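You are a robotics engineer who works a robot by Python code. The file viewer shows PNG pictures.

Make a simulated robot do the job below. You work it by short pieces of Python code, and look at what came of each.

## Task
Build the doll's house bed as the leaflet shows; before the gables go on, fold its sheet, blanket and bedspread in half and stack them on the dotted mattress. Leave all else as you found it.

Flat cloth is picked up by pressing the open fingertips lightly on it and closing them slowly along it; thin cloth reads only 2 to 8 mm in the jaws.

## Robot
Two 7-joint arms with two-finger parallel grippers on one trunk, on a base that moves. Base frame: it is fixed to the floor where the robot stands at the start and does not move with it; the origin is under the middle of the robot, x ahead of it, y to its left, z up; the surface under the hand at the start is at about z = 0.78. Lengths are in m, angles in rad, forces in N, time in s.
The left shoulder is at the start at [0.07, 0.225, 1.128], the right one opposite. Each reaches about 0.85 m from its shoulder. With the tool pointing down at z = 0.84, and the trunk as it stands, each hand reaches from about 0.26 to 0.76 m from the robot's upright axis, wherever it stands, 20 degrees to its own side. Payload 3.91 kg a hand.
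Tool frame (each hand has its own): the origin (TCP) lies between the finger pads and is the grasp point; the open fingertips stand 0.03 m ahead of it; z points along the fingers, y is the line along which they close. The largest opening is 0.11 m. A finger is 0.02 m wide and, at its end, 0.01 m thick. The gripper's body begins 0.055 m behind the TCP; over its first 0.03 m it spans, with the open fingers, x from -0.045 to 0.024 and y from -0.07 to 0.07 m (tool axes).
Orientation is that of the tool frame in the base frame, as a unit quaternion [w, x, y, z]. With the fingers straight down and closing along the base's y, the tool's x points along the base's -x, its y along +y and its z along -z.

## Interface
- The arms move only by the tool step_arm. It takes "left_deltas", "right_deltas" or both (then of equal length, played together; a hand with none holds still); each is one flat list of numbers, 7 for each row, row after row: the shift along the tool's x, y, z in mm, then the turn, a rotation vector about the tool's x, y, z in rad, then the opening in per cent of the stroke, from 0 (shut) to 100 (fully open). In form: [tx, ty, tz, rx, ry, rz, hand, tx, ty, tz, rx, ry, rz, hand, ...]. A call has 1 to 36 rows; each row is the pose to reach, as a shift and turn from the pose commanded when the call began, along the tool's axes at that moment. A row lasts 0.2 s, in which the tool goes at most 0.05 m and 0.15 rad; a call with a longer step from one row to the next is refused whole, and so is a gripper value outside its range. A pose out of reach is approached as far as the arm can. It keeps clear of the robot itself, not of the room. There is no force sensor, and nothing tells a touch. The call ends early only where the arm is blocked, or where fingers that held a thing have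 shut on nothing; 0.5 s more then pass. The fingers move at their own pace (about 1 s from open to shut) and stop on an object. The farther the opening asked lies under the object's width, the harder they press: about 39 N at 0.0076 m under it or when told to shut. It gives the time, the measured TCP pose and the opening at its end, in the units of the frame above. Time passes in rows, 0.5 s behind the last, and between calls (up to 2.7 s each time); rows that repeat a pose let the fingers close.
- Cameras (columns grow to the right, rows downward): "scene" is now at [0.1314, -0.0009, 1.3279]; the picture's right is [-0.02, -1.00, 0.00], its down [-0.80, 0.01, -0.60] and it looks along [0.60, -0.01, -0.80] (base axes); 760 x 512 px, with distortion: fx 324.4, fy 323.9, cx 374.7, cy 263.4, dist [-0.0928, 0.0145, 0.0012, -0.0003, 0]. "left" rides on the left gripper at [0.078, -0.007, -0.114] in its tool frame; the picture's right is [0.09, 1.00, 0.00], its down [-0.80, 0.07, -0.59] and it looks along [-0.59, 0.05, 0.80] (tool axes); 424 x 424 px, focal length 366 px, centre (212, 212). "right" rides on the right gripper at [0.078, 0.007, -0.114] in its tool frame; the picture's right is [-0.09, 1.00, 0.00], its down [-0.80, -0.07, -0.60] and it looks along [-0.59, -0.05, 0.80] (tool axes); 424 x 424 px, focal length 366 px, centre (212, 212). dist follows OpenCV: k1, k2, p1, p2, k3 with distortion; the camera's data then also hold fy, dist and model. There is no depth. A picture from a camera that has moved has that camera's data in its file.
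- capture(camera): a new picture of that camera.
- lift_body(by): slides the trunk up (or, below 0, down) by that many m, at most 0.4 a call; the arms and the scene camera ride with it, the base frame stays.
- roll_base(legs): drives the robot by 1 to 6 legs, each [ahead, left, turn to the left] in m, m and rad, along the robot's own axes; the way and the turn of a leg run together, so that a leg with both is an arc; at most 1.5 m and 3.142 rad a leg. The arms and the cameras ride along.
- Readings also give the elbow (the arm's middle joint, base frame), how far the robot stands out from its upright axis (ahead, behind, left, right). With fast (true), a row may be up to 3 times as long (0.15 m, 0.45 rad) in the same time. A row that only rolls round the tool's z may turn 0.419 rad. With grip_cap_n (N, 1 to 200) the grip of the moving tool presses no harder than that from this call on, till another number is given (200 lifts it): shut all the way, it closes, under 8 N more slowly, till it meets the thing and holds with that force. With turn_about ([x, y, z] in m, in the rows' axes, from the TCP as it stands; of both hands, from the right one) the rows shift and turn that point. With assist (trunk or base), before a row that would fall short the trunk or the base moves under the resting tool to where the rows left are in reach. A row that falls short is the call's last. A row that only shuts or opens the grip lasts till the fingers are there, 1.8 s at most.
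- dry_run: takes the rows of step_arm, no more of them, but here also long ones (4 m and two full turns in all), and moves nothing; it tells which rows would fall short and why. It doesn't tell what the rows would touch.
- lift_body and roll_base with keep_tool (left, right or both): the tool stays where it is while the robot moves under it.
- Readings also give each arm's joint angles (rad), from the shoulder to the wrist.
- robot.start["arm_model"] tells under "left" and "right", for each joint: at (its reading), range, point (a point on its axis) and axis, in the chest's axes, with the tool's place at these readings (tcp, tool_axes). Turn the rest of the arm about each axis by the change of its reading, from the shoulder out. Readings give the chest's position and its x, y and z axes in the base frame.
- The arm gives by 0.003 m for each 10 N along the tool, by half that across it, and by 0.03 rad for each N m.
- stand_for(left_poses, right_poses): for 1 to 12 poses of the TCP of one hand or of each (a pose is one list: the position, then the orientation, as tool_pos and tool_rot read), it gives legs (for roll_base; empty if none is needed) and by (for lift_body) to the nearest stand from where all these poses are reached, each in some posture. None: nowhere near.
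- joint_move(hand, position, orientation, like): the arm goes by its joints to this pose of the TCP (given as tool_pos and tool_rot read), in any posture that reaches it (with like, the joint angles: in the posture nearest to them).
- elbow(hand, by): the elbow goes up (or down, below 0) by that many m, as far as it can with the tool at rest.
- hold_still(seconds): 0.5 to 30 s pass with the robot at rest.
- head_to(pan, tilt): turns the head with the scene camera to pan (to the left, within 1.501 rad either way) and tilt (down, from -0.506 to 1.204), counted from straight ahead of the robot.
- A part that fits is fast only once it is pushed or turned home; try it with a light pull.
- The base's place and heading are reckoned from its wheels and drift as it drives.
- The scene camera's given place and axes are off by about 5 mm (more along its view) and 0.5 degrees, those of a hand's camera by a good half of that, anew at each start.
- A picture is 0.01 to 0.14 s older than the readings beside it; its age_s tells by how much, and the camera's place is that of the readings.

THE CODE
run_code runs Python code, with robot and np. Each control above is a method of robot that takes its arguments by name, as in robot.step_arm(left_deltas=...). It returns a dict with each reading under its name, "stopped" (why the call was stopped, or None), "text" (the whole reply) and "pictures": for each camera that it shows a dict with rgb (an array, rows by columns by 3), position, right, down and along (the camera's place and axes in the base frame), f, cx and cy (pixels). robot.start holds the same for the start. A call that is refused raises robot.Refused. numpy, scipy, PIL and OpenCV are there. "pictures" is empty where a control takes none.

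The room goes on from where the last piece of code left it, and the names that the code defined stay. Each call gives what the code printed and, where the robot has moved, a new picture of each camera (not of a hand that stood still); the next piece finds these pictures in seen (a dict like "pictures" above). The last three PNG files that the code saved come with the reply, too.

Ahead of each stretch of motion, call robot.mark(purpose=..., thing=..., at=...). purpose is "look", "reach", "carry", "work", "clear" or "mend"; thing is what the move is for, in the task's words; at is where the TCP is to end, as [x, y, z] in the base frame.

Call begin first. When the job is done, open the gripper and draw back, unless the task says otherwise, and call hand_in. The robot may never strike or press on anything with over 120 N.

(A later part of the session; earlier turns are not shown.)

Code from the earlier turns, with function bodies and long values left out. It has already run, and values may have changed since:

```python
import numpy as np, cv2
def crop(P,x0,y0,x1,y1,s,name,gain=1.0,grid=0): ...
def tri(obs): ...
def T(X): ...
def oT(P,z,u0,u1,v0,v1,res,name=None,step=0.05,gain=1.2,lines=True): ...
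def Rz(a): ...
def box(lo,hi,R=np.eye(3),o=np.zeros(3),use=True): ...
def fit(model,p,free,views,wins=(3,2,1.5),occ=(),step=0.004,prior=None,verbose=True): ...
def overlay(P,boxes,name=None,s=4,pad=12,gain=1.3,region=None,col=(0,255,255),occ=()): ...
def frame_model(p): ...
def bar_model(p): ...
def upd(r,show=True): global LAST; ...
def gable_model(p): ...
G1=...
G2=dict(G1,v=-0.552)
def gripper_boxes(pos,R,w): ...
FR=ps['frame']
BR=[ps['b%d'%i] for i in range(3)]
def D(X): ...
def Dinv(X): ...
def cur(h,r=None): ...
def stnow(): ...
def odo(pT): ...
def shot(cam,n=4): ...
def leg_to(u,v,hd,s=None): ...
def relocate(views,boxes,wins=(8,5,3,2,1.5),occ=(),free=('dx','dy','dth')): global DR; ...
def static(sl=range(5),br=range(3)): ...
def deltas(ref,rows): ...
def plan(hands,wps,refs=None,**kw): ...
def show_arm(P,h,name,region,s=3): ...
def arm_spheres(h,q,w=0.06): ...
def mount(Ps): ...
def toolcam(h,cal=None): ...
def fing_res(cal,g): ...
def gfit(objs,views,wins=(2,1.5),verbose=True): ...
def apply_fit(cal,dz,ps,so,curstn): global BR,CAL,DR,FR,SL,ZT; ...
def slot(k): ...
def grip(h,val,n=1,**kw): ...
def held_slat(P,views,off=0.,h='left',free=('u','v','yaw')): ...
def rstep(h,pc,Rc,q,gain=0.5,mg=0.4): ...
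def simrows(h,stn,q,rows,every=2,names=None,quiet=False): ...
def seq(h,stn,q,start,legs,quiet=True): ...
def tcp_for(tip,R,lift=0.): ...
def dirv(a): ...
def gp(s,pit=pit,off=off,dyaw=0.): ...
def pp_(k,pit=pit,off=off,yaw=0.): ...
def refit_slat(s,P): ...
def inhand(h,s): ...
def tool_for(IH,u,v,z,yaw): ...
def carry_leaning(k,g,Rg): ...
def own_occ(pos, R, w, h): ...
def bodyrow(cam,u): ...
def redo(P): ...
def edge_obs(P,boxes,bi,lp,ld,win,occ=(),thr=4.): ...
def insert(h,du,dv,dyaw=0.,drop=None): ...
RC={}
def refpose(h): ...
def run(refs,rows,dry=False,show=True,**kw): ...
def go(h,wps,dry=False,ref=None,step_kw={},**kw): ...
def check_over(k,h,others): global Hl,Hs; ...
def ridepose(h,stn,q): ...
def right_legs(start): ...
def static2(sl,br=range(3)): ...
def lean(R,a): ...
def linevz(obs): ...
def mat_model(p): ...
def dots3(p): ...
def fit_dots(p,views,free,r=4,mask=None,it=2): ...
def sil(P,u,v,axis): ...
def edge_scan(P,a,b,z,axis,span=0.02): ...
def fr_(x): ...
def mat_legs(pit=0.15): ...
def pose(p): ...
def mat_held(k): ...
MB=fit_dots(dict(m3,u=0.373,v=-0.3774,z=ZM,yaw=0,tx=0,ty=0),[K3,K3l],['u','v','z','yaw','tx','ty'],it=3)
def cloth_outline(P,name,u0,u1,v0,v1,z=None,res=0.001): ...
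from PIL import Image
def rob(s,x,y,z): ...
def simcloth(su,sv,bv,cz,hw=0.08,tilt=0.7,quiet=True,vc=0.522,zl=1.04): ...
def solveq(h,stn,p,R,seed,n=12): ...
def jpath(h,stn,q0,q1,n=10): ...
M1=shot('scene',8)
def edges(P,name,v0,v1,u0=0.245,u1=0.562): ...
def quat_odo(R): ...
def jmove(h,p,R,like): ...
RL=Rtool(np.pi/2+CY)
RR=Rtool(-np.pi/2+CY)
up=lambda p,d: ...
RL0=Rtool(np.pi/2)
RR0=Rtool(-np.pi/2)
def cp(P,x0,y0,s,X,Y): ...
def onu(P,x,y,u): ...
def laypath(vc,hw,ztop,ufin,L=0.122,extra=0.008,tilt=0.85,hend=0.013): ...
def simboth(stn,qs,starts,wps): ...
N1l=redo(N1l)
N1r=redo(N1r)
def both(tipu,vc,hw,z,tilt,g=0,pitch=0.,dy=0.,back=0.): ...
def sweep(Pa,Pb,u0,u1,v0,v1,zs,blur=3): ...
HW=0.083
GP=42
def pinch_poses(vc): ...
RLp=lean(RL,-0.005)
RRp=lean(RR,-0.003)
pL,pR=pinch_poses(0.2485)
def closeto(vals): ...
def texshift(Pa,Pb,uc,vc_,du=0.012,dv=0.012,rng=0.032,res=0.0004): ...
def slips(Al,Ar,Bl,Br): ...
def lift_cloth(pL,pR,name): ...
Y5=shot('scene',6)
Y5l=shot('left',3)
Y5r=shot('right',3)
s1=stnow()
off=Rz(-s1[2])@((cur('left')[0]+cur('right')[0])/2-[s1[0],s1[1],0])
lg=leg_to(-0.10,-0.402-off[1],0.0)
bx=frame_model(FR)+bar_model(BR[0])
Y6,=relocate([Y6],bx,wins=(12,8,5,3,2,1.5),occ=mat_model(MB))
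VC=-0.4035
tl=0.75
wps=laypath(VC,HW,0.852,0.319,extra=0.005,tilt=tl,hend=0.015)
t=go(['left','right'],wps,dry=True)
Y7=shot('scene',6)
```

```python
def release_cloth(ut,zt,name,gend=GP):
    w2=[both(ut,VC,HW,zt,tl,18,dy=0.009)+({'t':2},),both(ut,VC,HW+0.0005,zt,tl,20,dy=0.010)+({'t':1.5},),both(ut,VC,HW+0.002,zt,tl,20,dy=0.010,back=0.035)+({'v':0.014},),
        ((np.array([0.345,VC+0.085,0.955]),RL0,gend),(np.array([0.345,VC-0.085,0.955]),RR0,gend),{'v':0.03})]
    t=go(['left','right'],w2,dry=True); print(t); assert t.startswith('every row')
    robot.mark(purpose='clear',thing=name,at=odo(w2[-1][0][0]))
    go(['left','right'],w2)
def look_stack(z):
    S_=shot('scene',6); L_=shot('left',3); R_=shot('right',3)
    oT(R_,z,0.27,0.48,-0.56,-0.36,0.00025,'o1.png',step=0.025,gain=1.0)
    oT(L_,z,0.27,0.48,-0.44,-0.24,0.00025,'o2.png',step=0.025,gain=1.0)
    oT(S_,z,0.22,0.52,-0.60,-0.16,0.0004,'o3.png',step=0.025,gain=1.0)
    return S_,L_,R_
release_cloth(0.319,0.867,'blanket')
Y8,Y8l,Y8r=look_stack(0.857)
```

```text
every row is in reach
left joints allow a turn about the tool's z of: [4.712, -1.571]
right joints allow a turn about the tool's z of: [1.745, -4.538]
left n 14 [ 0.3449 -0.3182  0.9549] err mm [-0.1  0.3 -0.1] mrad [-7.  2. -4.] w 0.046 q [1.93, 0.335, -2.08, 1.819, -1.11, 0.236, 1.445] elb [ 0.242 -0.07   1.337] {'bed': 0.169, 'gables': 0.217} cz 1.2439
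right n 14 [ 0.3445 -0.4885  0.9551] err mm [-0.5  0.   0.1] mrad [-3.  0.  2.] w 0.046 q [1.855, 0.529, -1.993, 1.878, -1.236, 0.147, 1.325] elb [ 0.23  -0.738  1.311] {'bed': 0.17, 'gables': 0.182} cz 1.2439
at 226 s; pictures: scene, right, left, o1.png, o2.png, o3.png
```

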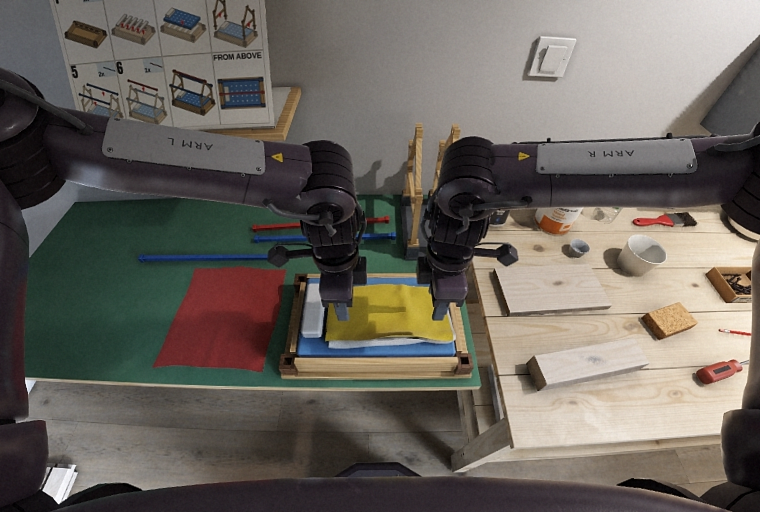

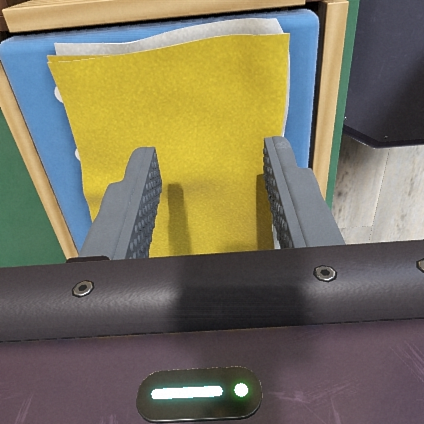

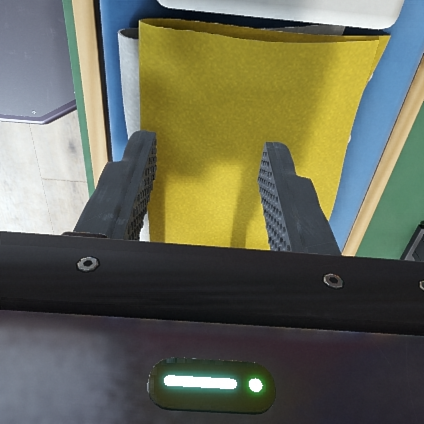

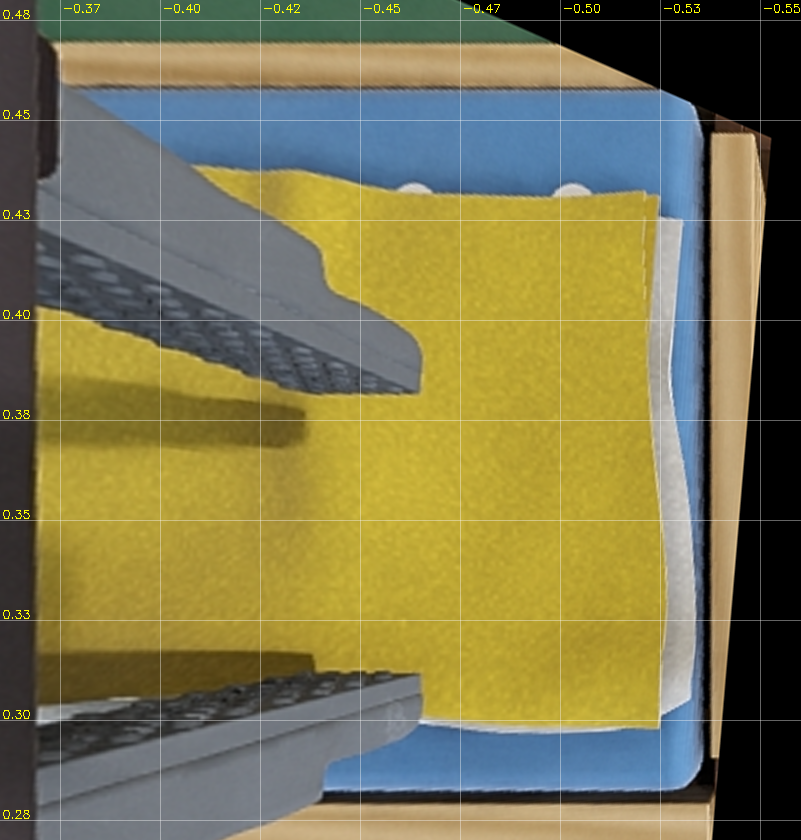

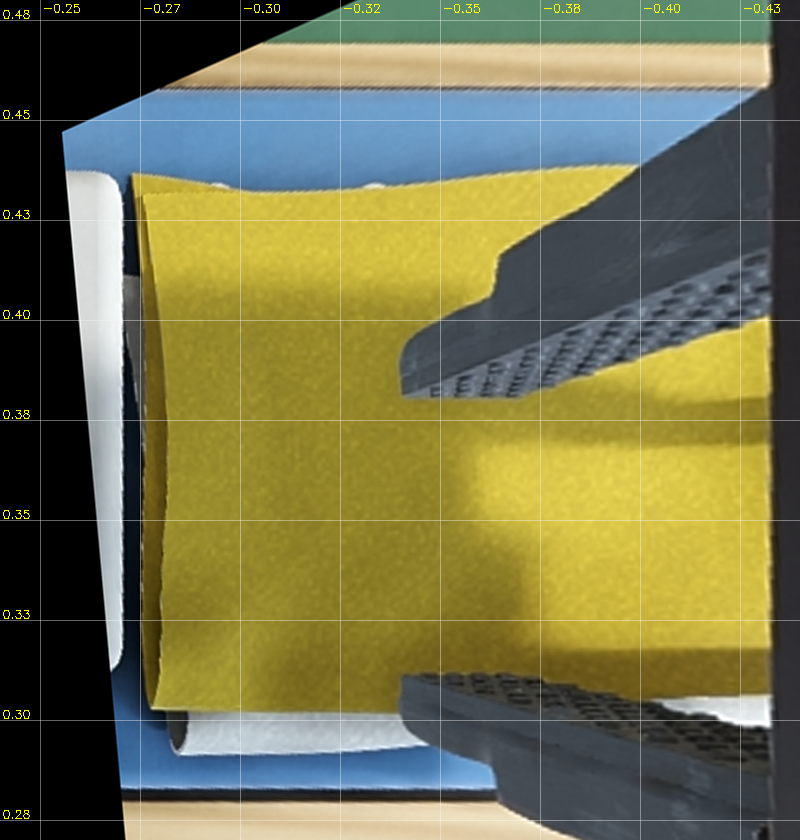

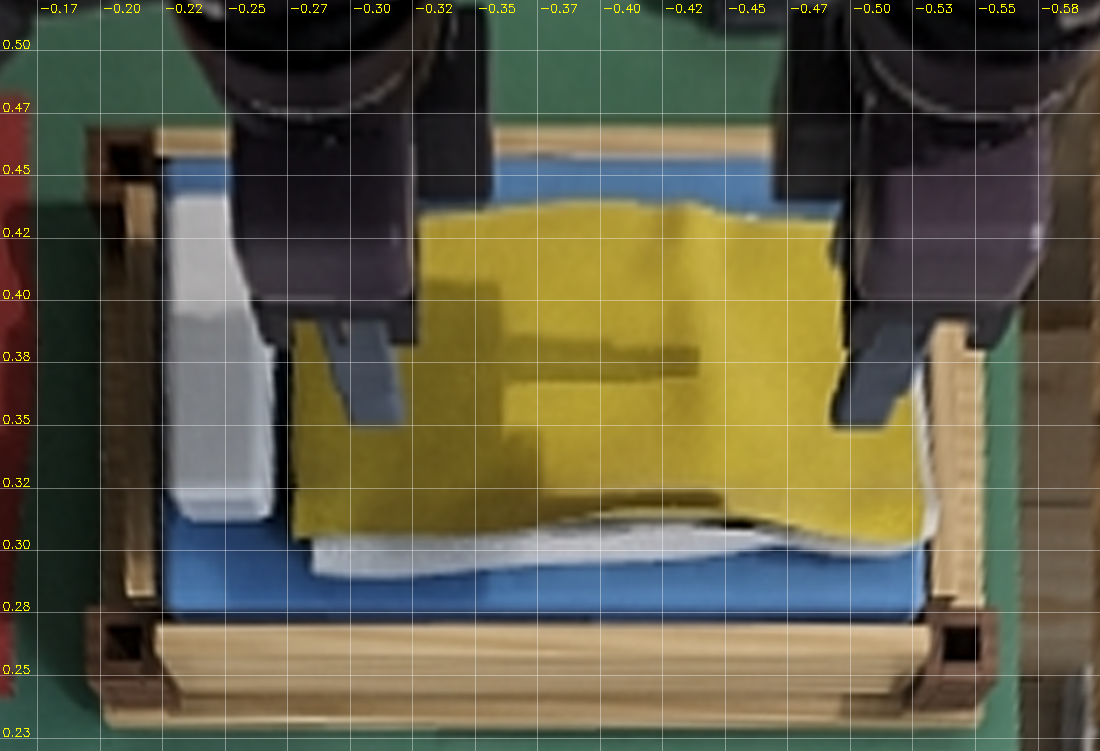

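```python
lg=leg_to(-0.10,0.0,0.0); print(lg)
robot.mark(purpose='reach',thing='bedspread',at=odo([0.4105,0.0615,0.811]))
upd(robot.roll_base(legs=[lg])); RC.clear()
Z1=shot('scene',6); Z1l=shot('left',2); Z1r=shot('right',2)
bx=frame_model(FR)+sum([bar_model(BR[i]) for i in range(3)],[])
Z1,=relocate([Z1],bx,wins=(10,8,5,3,2,1.5),occ=mat_model(MB))
Z1l=redo(Z1l); Z1r=redo(Z1r)
a=oT(Z1,ZT+0.0015,0.2,0.75,-0.6,0.3,0.0008,'o1.png')
a=oT(Z1l,ZT+0.0015,0.24,0.58,-0.17,0.15,0.0005,None,step=0.025)
b=oT(Z1r,ZT+0.0015,0.24,0.58,-0.17,0.15,0.0005,None,step=0.025); Image.fromarray(np.hstack([a,b])).save('o2.png')
```

```text
[-0.0003321277457872333, 0.3785095842150804, -0.003197036058488443]
left [0.3467 0.0616 0.955 ] z [-0.001 -0.006 -1.   ] x [ 0.005  1.    -0.006] w 0.046 q [1.93, 0.326, -2.079, 1.812, -1.114, 0.237, 1.449]
right [ 0.3457 -0.1085  0.9553] z [-0.001 -0.006 -1.   ] x [-0.003 -1.     0.006] w 0.046 q [1.855, 0.532, -1.995, 1.878, -1.236, 0.145, 1.321]
stn [-0.0978  0.0055 -0.0001  1.2439] t 228.6
{'dx': 0.0025, 'dy': 0.0, 'dth': 0.0018} n [536] med 0.2
DR [0.0027 0.0044 0.0004]
at 229 s; pictures: scene, right, left, o1.png, o2.png
```

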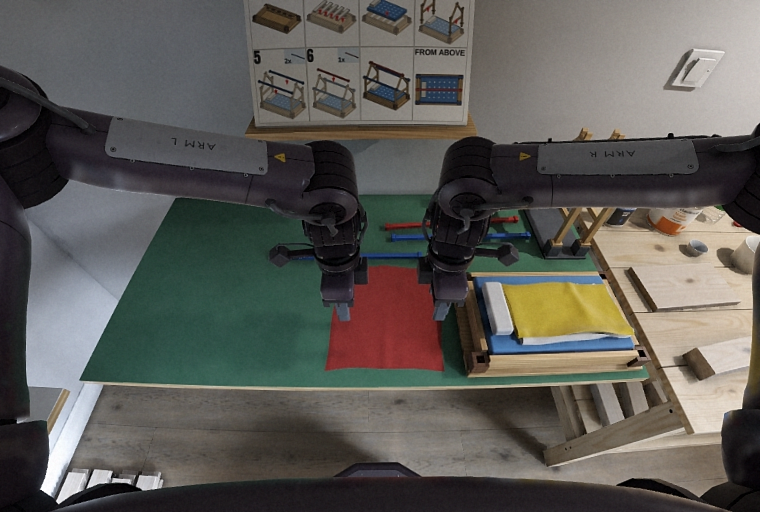

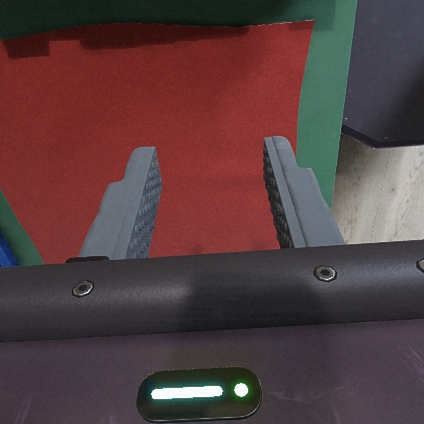

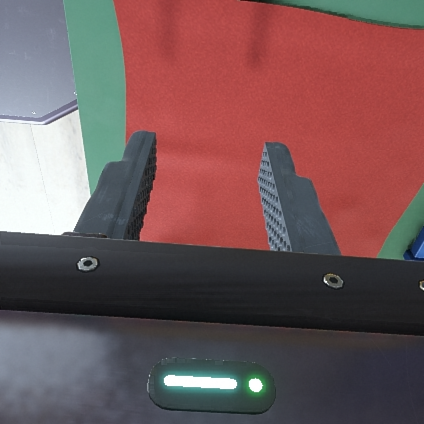

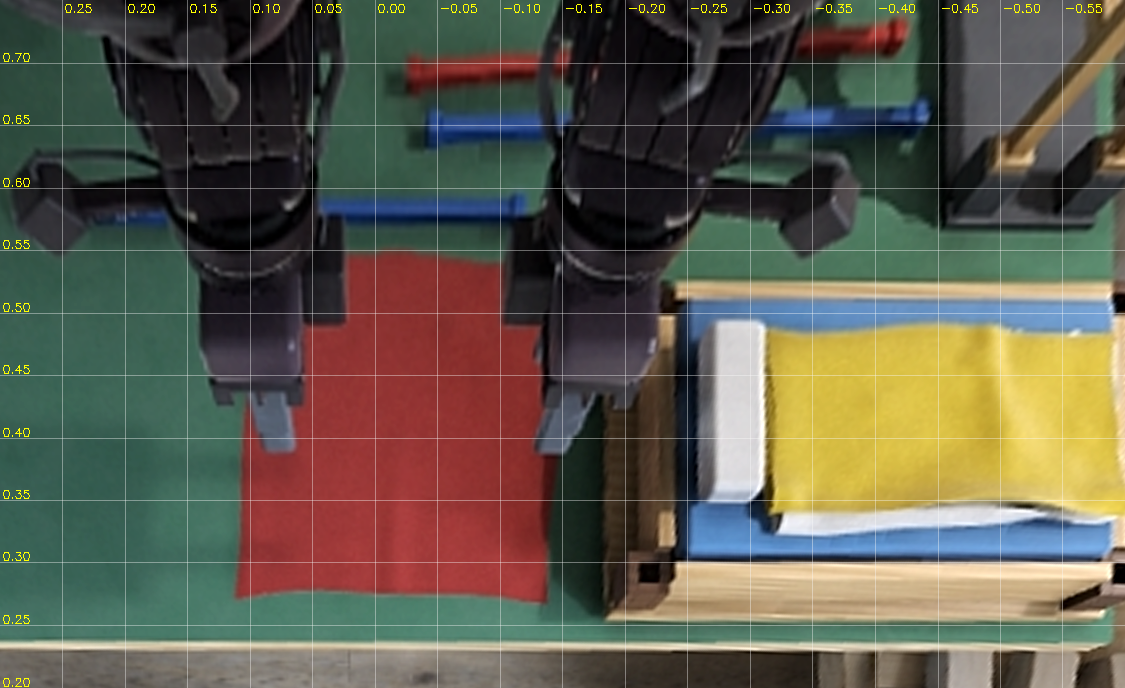

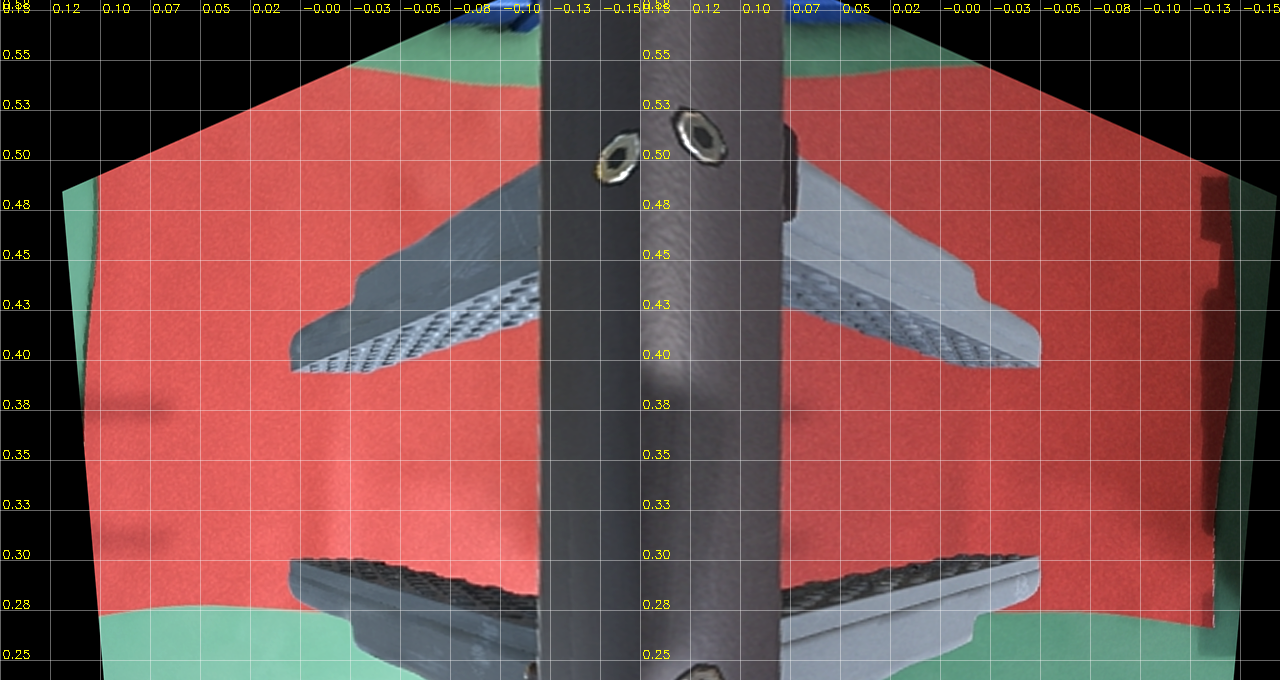

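```python
pL,pR=pinch_poses(-0.0215); pL[0]-=0.0003; pR[0]-=0.0003
wps=[((up(pL,0.04),RLp,GP),(up(pR,0.04),RRp,GP)),((up(pL,0.010),RLp,GP),(up(pR,0.010),RRp,GP),{'v':0.02}),((pL,RLp,GP),(pR,RRp,GP),{'v':0.005})]
t=go(['left','right'],wps,dry=True); print(t); assert t.startswith('every')
go(['left','right'],wps)
Z2l=shot('left',5); Z2r=shot('right',5)
dz=[cur('left')[0][2]-pL[2],cur('right')[0][2]-pR[2]]; print(dz)
assert 0.0012<min(dz) and max(dz)<0.0035
robot.mark(purpose='work',thing='bedspread',at=odo(pL))
closeto([36,30,24,18,12,6,0,0])
Z4=shot('scene',6); Z4l=shot('left',5); Z4r=shot('right',5)
slips(Z2l,Z2r,Z4l,Z4r)
b=oT(Z4,ZT+0.0015,0.24,0.58,-0.19,0.15,0.0006,'o1.png',step=0.025)
```

```text
every row is in reach
left joints allow a turn about the tool's z of: [4.363, -2.094]
right joints allow a turn about the tool's z of: [2.094, -4.363]
left n 9 [0.4101 0.059  0.8116] err mm [-0.1 -2.5  2.3] mrad [ 3. -3.  3.] w 0.046 q [1.576, 0.147, -2.203, 1.297, -0.96, 0.164, 1.175] elb [0.269 0.255 1.236] {'table': 0.087, 'shelf': 0.169} cz 1.2457
right n 9 [ 0.405  -0.1062  0.8115] err mm [-0.4 -1.7  2.2] mrad [ 3. -3.  3.] w 0.046 q [1.552, 0.326, -2.138, 1.395, -0.997, 0.077, 1.122] elb [ 0.258 -0.303  1.23 ] {'bed': 0.063, 'table': 0.087} cz 1.2457
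[np.float64(0.0022999999999999687), np.float64(0.0021999999999999797)]
[(array([0.4109, 0.0589, 0.8116]), 0.002), (array([ 0.4061, -0.106 ,  0.8115]), 0.002)] 234.1
L near (np.float64(15.2), np.float64(-1.2), 0.81) far (np.float64(-15.2), np.float64(-0.4), 0.79)
R near (np.float64(16.8), np.float64(-0.8), 0.84) far (np.float64(-14.4), np.float64(0.4), 0.84)
at 234 s; pictures: scene, right, left, o1.png
```

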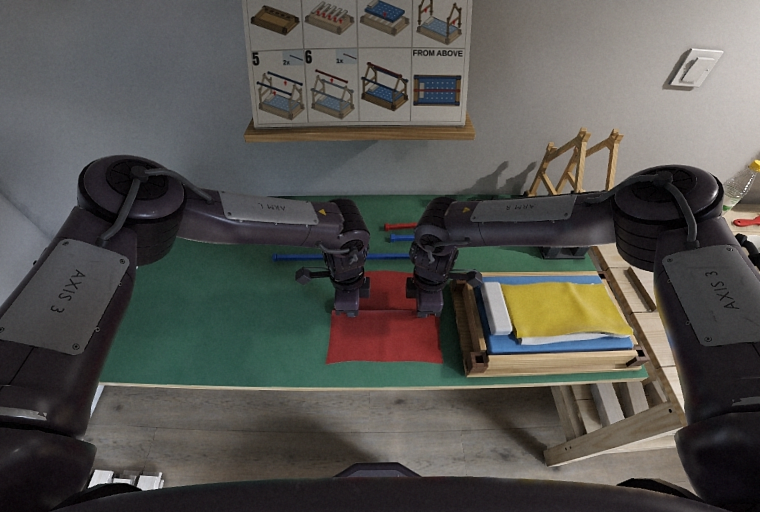

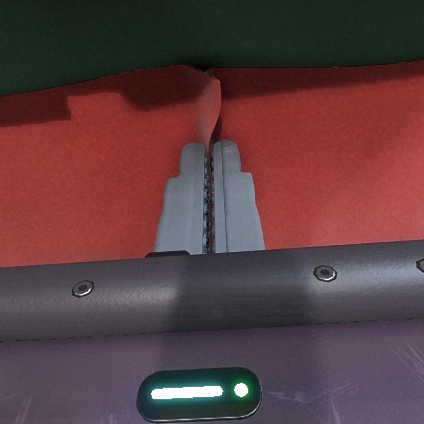

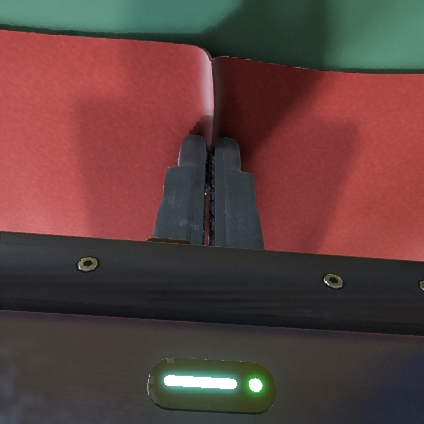

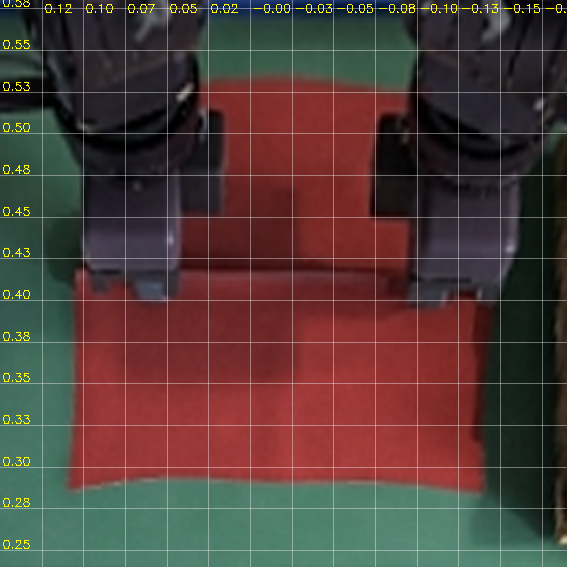

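```python
lift_cloth(pL,pR,'bedspread')
Z5=shot('scene',6); Z5l=shot('left',3); Z5r=shot('right',3)
crop(Z5,280,130,510,330,4,'o1.png',1.5)
```

```text
every row is in reach
left joints allow a turn about the tool's z of: [4.538, -1.92]
right joints allow a turn about the tool's z of: [1.92, -4.363]
left n 14 [0.4444 0.059  1.0554] err mm [-0.3 -2.5  0.4] mrad [ 2.  4. -3.] w 0.002 q [2.065, 0.188, -2.087, 1.386, -1.253, 0.55, 1.157] elb [0.236 0.266 1.378] {'shelf': 0.112, 'leaf': 0.153} cz 1.2447
right n 14 [ 0.4439 -0.107   1.0552] err mm [-0.5 -2.5  0.2] mrad [0. 0. 0.] w 0.002 q [2.075, 0.33, -2.094, 1.466, -1.274, 0.503, 1.087] elb [ 0.227 -0.304  1.376] {'shelf': 0.112, 'leaf': 0.153} cz 1.2447
at 238 s; pictures: scene, right, left, o1.png
```

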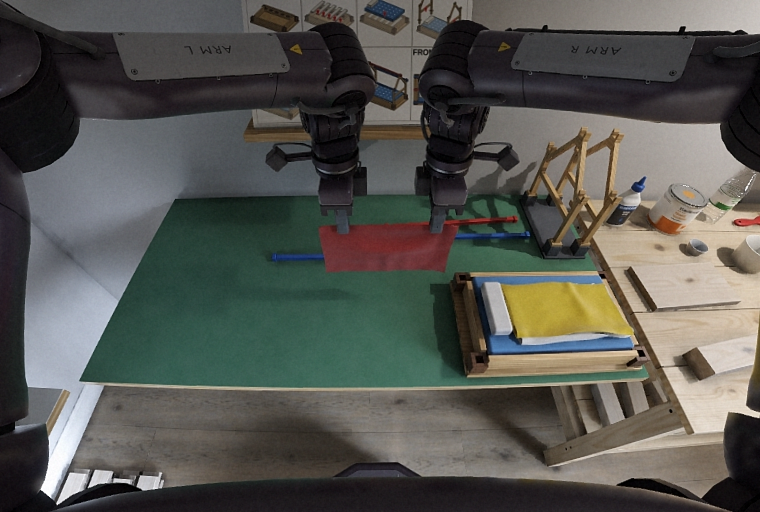

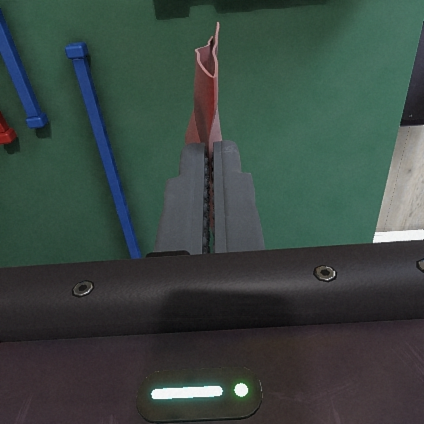

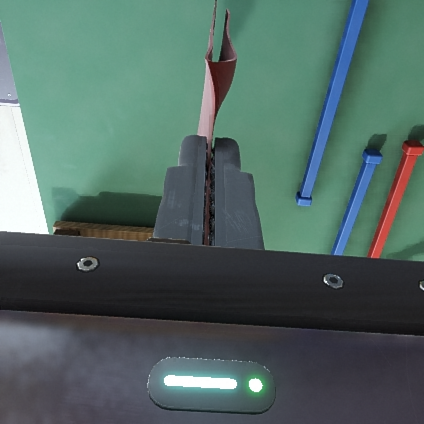

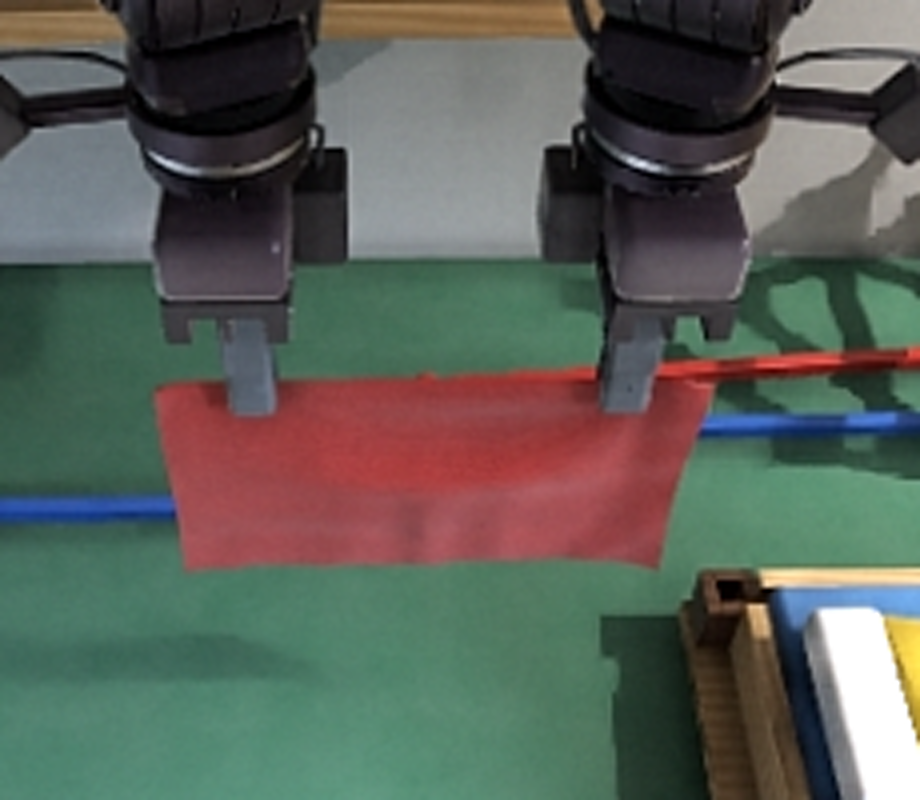

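```python
Z5=shot('scene',8)
s1=stnow(); off=Rz(-s1[2])@((cur('left')[0]+cur('right')[0])/2-[s1[0],s1[1],0]); print(off)
lg=leg_to(-0.10,-0.405-off[1],0.0); print(lg)
robot.mark(purpose='carry',thing='bedspread',at=odo([0.298,-0.322,0.894]))
upd(robot.roll_base(legs=[lg])); RC.clear()
Z6=shot('scene',6); Z6l=shot('left',3); Z6r=shot('right',3)
bx=frame_model(FR)+bar_model(BR[0])
Z6,=relocate([Z6],bx,wins=(12,8,5,3,2,1.5),occ=mat_model(MB))
Z6l=redo(Z6l); Z6r=redo(Z6r)
a=oT(Z6,0.857,0.22,0.52,-0.60,-0.16,0.0004,'o2.png',step=0.025,gain=1.0)
b=oT(Z6r,0.857,0.22,0.52,-0.60,-0.16,0.0004,'o3.png',step=0.025,gain=1.0)
print(cur('left')[0],cur('right')[0],stnow())
```

```text
[ 0.5432 -0.0253  1.0553]
[-0.0006885797322889476, -0.3820474533266372, 0.0019001758110672442]
left [ 0.4452 -0.3134  1.0554] z [-0.002  0.003 -1.   ] x [-0.006  1.     0.003] w 0.002 q [2.065, 0.187, -2.087, 1.386, -1.253, 0.55, 1.157]
right [ 0.4461 -0.4791  1.0548] z [ 0.  0. -1.] x [ 0.006 -1.     0.   ] w 0.002 q [2.073, 0.33, -2.094, 1.466, -1.274, 0.503, 1.089]
stn [-0.0975 -0.375   0.0074  1.2447] t 241.3
{'dx': 0.0011, 'dy': 0.0039, 'dth': 0.0027} n [530] med 0.19
DR [ 0.0022  0.0017 -0.0024]
[ 0.4433 -0.3171  1.0554] [ 0.4437 -0.4828  1.0548] (np.float64(-0.09960687402826474), np.float64(-0.3772170300593217), np.float64(0.0046405785270946485), np.float64(1.2447))
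at 242 s; pictures: scene, right, left, o2.png, o3.png
```

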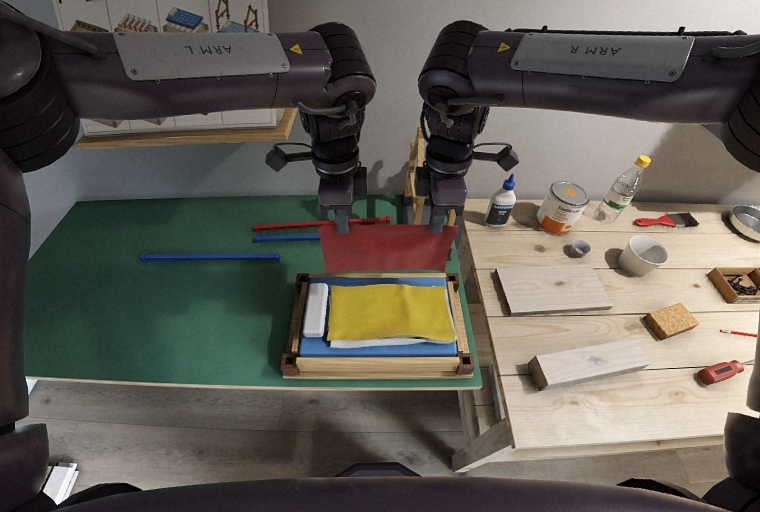

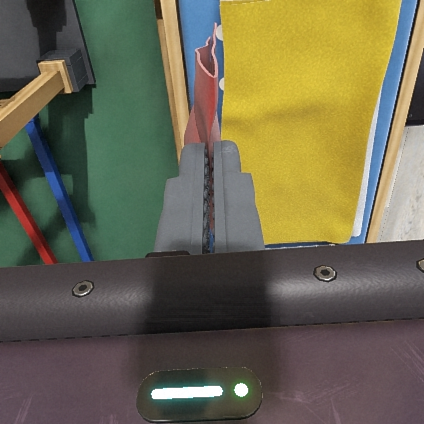

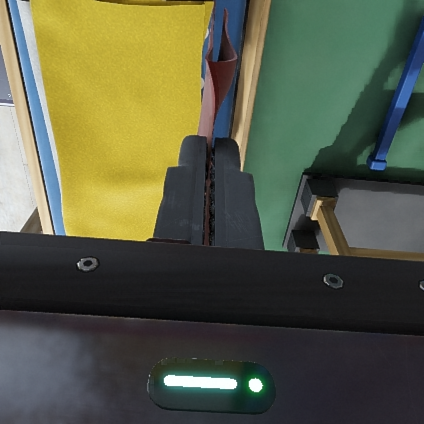

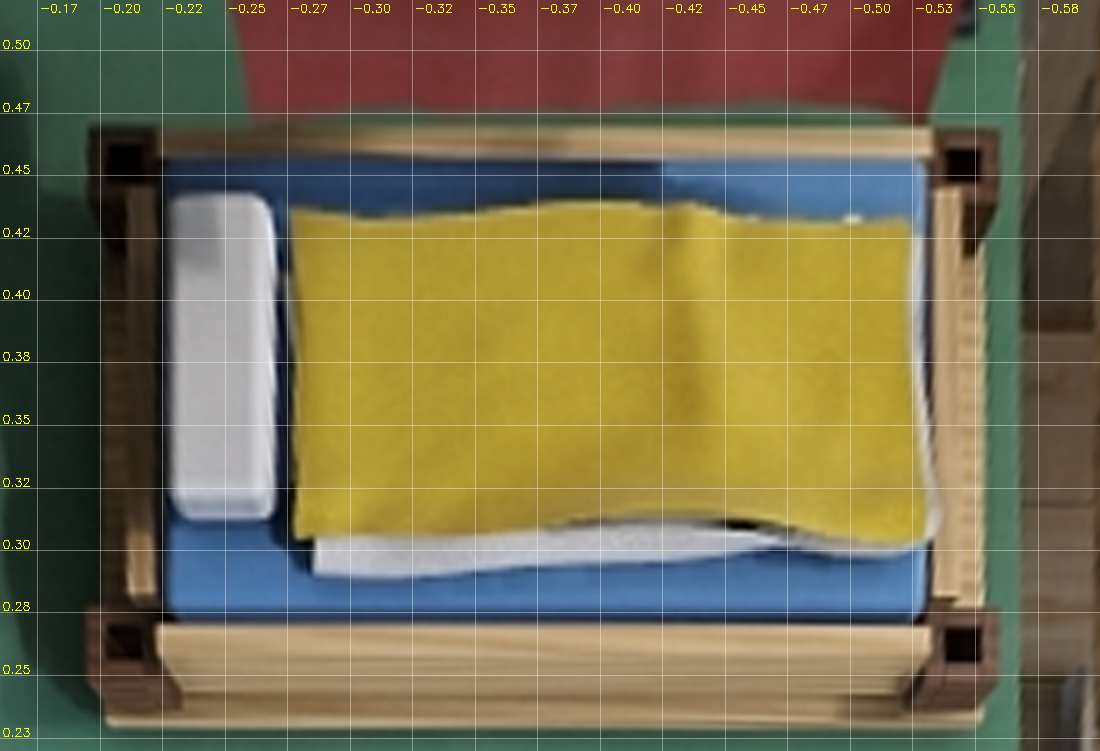

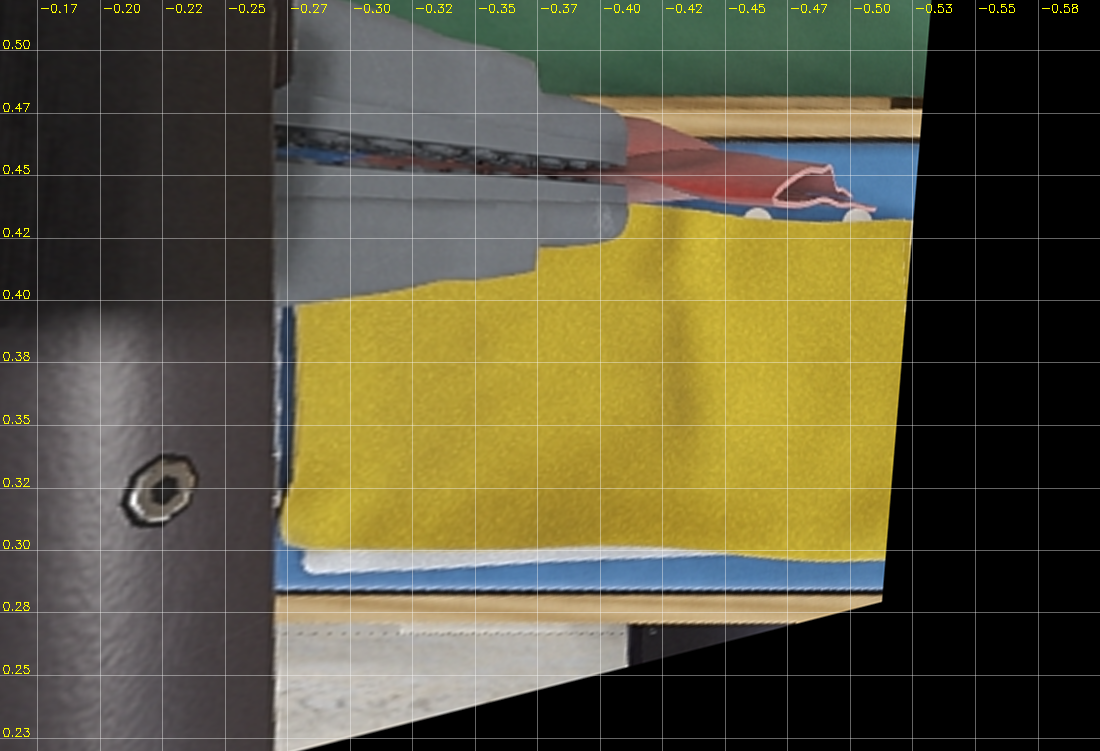

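```python
VC=-0.406
wps=laypath(VC,HW,0.855,0.322,extra=0.004,tilt=tl,hend=0.019)
t=go(['left','right'],wps,dry=True); print(t); assert t.startswith('every')
robot.mark(purpose='carry',thing='bedspread',at=odo(wps[-1][0][0]))
go(['left','right'],wps)
Z7=shot('scene',6)
a=oT(Z7,0.859,0.22,0.52,-0.60,-0.16,0.0004,'o2.png',step=0.025,gain=1.0)
```

```text
every row is in reach
left joints allow a turn about the tool's z of: [1.745, -0.873]
right joints allow a turn about the tool's z of: [5.236, -1.396]
left n 17 [ 0.3015 -0.3222  0.8956] err mm [-0.1  0.8 -0.4] mrad [-5.  1.  2.] w 0.002 q [1.763, 0.019, -2.276, 2.133, -1.279, -0.846, 2.192] elb [ 0.264 -0.159  1.289] {'bed': 0.07, 'table': 0.125} cz 1.244
right n 17 [ 0.3019 -0.4882  0.8958] err mm [ 0.3  0.8 -0.2] mrad [-4. -1.  4.] w 0.002 q [1.688, 0.374, -2.264, 2.244, -1.208, -1.028, 1.895] elb [ 0.254 -0.695  1.265] {'bed': 0.07, 'table': 0.125} cz 1.244
at 246 s; pictures: scene, right, left, o2.png
```

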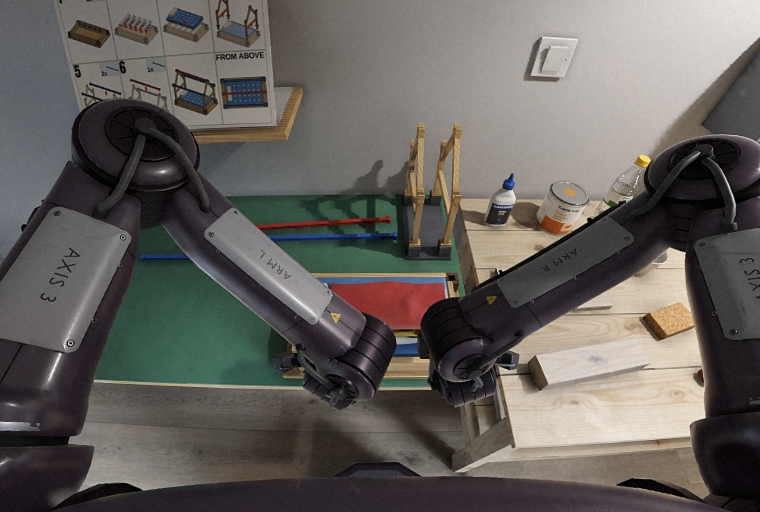

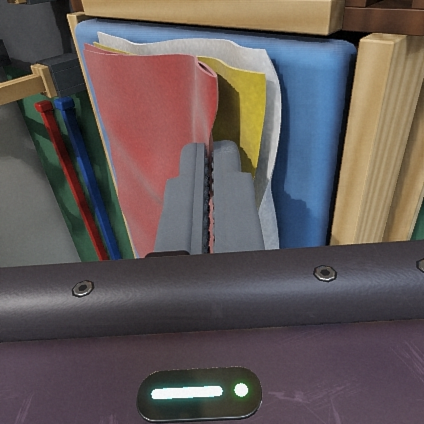

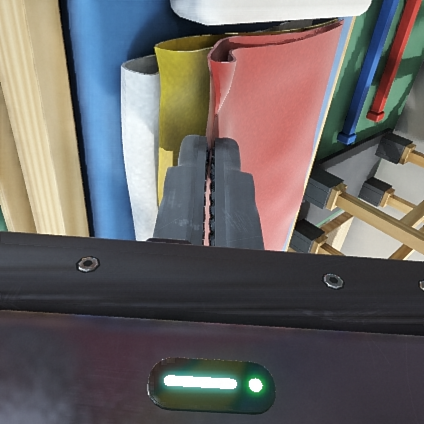

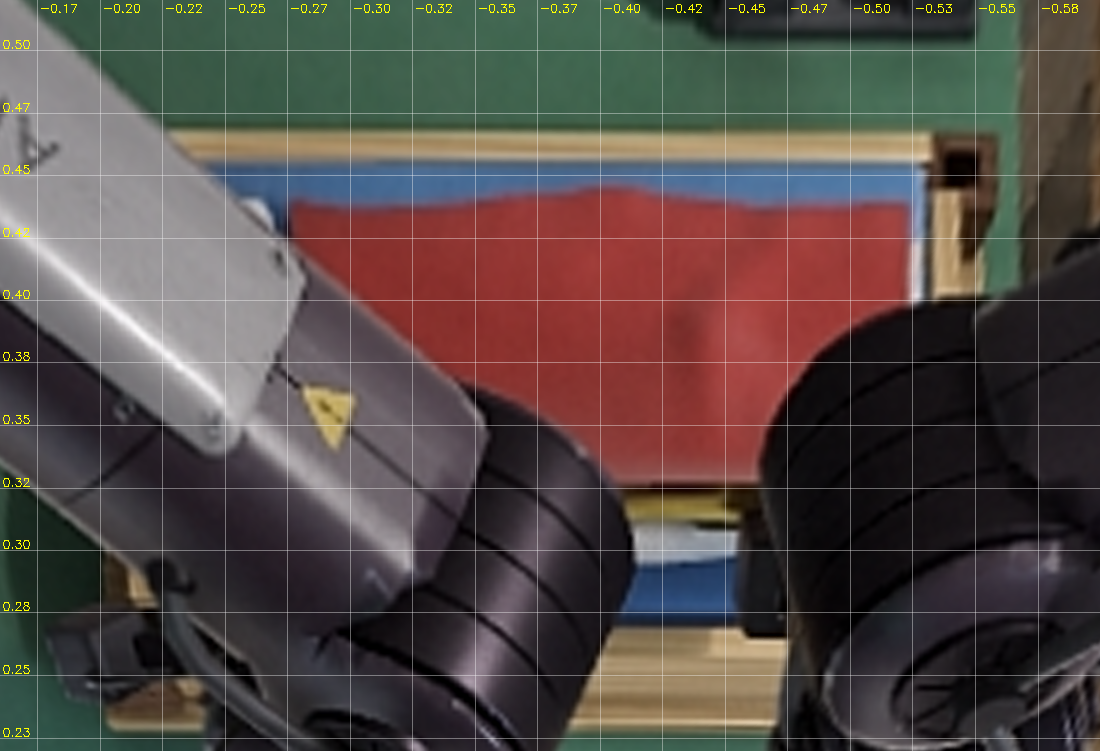

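```python
print(G1); print(G2)
gm=gable_model(G1)+gable_model(G2)
overlay(M1,gm,name='o1.png',s=6,gain=1.2)
overlay(Z5,gm,name='o2.png',s=6,gain=1.2)
overlay(Z7,gm,name='o3.png',s=6,gain=1.2)
```

```text
{'u': 0.694, 'v': -0.478, 'z': 0.82, 'yaw': 0, 'A': 0.1004, 't': 0.007, 'c': 0.012, 'ch': 0.006, 'hp': 0.152, 'fi': 0.0065, 'fo': 0.014, 'ft': 0.007, 'fh': 0.016, 'r0': 0.125, 'r1': 0.235, 'rt': 0.006, 'rw': 0.007, 'hx': 0.078, 'xt': 0.005, 'xw': 0.006, 'ha': 0.25, 'pw': 0.0065, 'peg': 0}
{'u': 0.694, 'v': -0.552, 'z': 0.82, 'yaw': 0, 'A': 0.1004, 't': 0.007, 'c': 0.012, 'ch': 0.006, 'hp': 0.152, 'fi': 0.0065, 'fo': 0.014, 'ft': 0.007, 'fh': 0.016, 'r0': 0.125, 'r1': 0.235, 'rt': 0.006, 'rw': 0.007, 'hx': 0.078, 'xt': 0.005, 'xw': 0.006, 'ha': 0.25, 'pw': 0.0065, 'peg': 0}
at 246 s; pictures: o1.png, o2.png, o3.png
```

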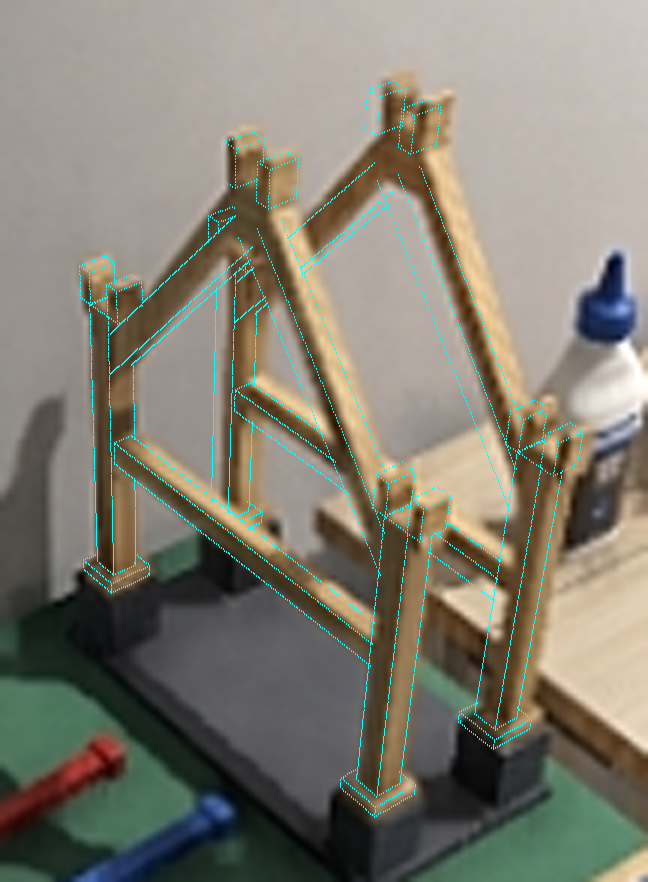

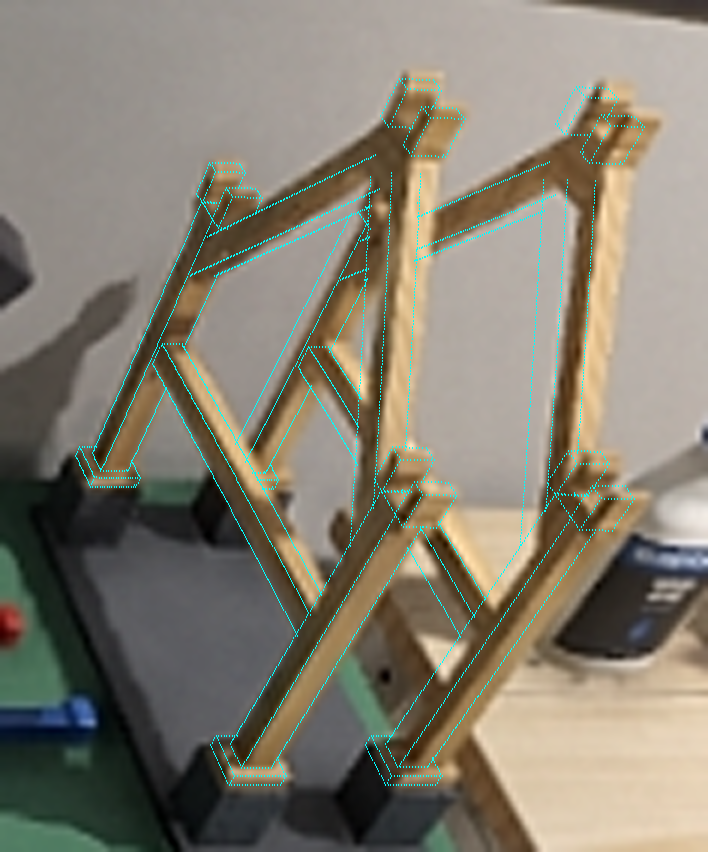

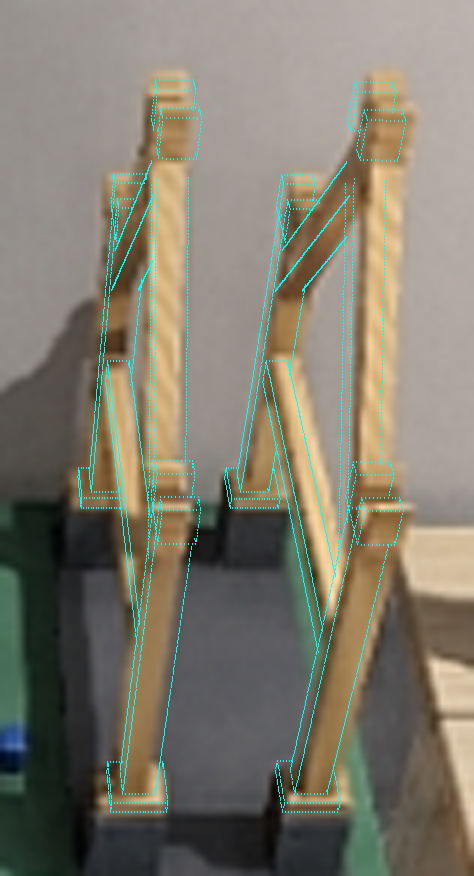

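```python
SH=['A','t','c','ch','hp','fi','fo','ft','fh','r0','r1','rt','rw','hx','xt','xw','ha','z']
GG=dict(G1); GG.update(u1=0.694,v1=-0.4765,yaw1=0,u2=0.694,v2=-0.556,yaw2=0,r0=0.138,r1=0.245,ha=0.253,bw=0.015,rx1=0,rx2=0)
def gsub(p,k): return dict(p,u=p['u%d'%k],v=p['v%d'%k],yaw=p['yaw%d'%k],rx=p['rx%d'%k])
def stand_model(p):
    B=[]
    for k in (1,2):
        R,o=pose(dict(gsub(p,k),rx=0))
        for s in (-1,1): B.append(box([s*p['A']-p['bw'],-p['bw'],0.789-p['z']],[s*p['A']+p['bw'],p['bw'],0],R,o))
    return B
def gg_model(p): return gable_model(gsub(p,1))+gable_model(gsub(p,2))+stand_model(p)
views=[M1,Z5,Z7,Y7,Y5,N1l,N1r,Z6l,Z6r]
GG=fit(gg_model,GG,['u1','v1','u2','v2','z','r0','r1','ha','hp','hx'],views,wins=(3,2,1.5),step=0.004)
GG=fit(gg_model,GG,['u1','v1','u2','v2','yaw1','yaw2','rx1','rx2','bw']+SH,views,wins=(2,1.5,1.2),step=0.003,prior={k:0.003 for k in SH})
gm=gg_model(GG)
overlay(M1,gm,name='o1.png',s=6,gain=1.2)
overlay(Z5,gm,name='o2.png',s=6,gain=1.2)
overlay(Z7,gm,name='o3.png',s=6,gain=1.2)
```

```text
{'u1': 0.6888, 'v1': -0.4741, 'u2': 0.6875, 'v2': -0.5532, 'z': 0.8248, 'r0': 0.1219, 'r1': 0.2509, 'ha': 0.2477, 'hp': 0.1517, 'hx': 0.0803} n [1248, 1238, 1366, 1349, 1315, 84, 56, 78, 51] med 0.35
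{'u1': 0.6878, 'v1': -0.4734, 'u2': 0.6872, 'v2': -0.553, 'yaw1': -0.0003, 'yaw2': 0.0001, 'rx1': 0.0009, 'rx2': 0.0015, 'bw': 0.0153, 'A': 0.0998, 't': 0.0069, 'c': 0.0138, 'ch': 0.0038, 'hp': 0.1506, 'fi': 0.0075, 'fo': 0.0131, 'ft': 0.0069, 'fh': 0.0146, 'r0': 0.118, 'r1': 0.2508, 'rt': 0.0059, 'rw': 0.0057, 'hx': 0.078, 'xt': 0.0057, 'xw': 0.0068, 'ha': 0.245, 'z': 0.8275} n [1354, 1366, 1489, 1532, 1428, 91, 68, 73, 72] med 0.24
at 246 s; pictures: o1.png, o2.png, o3.png
```

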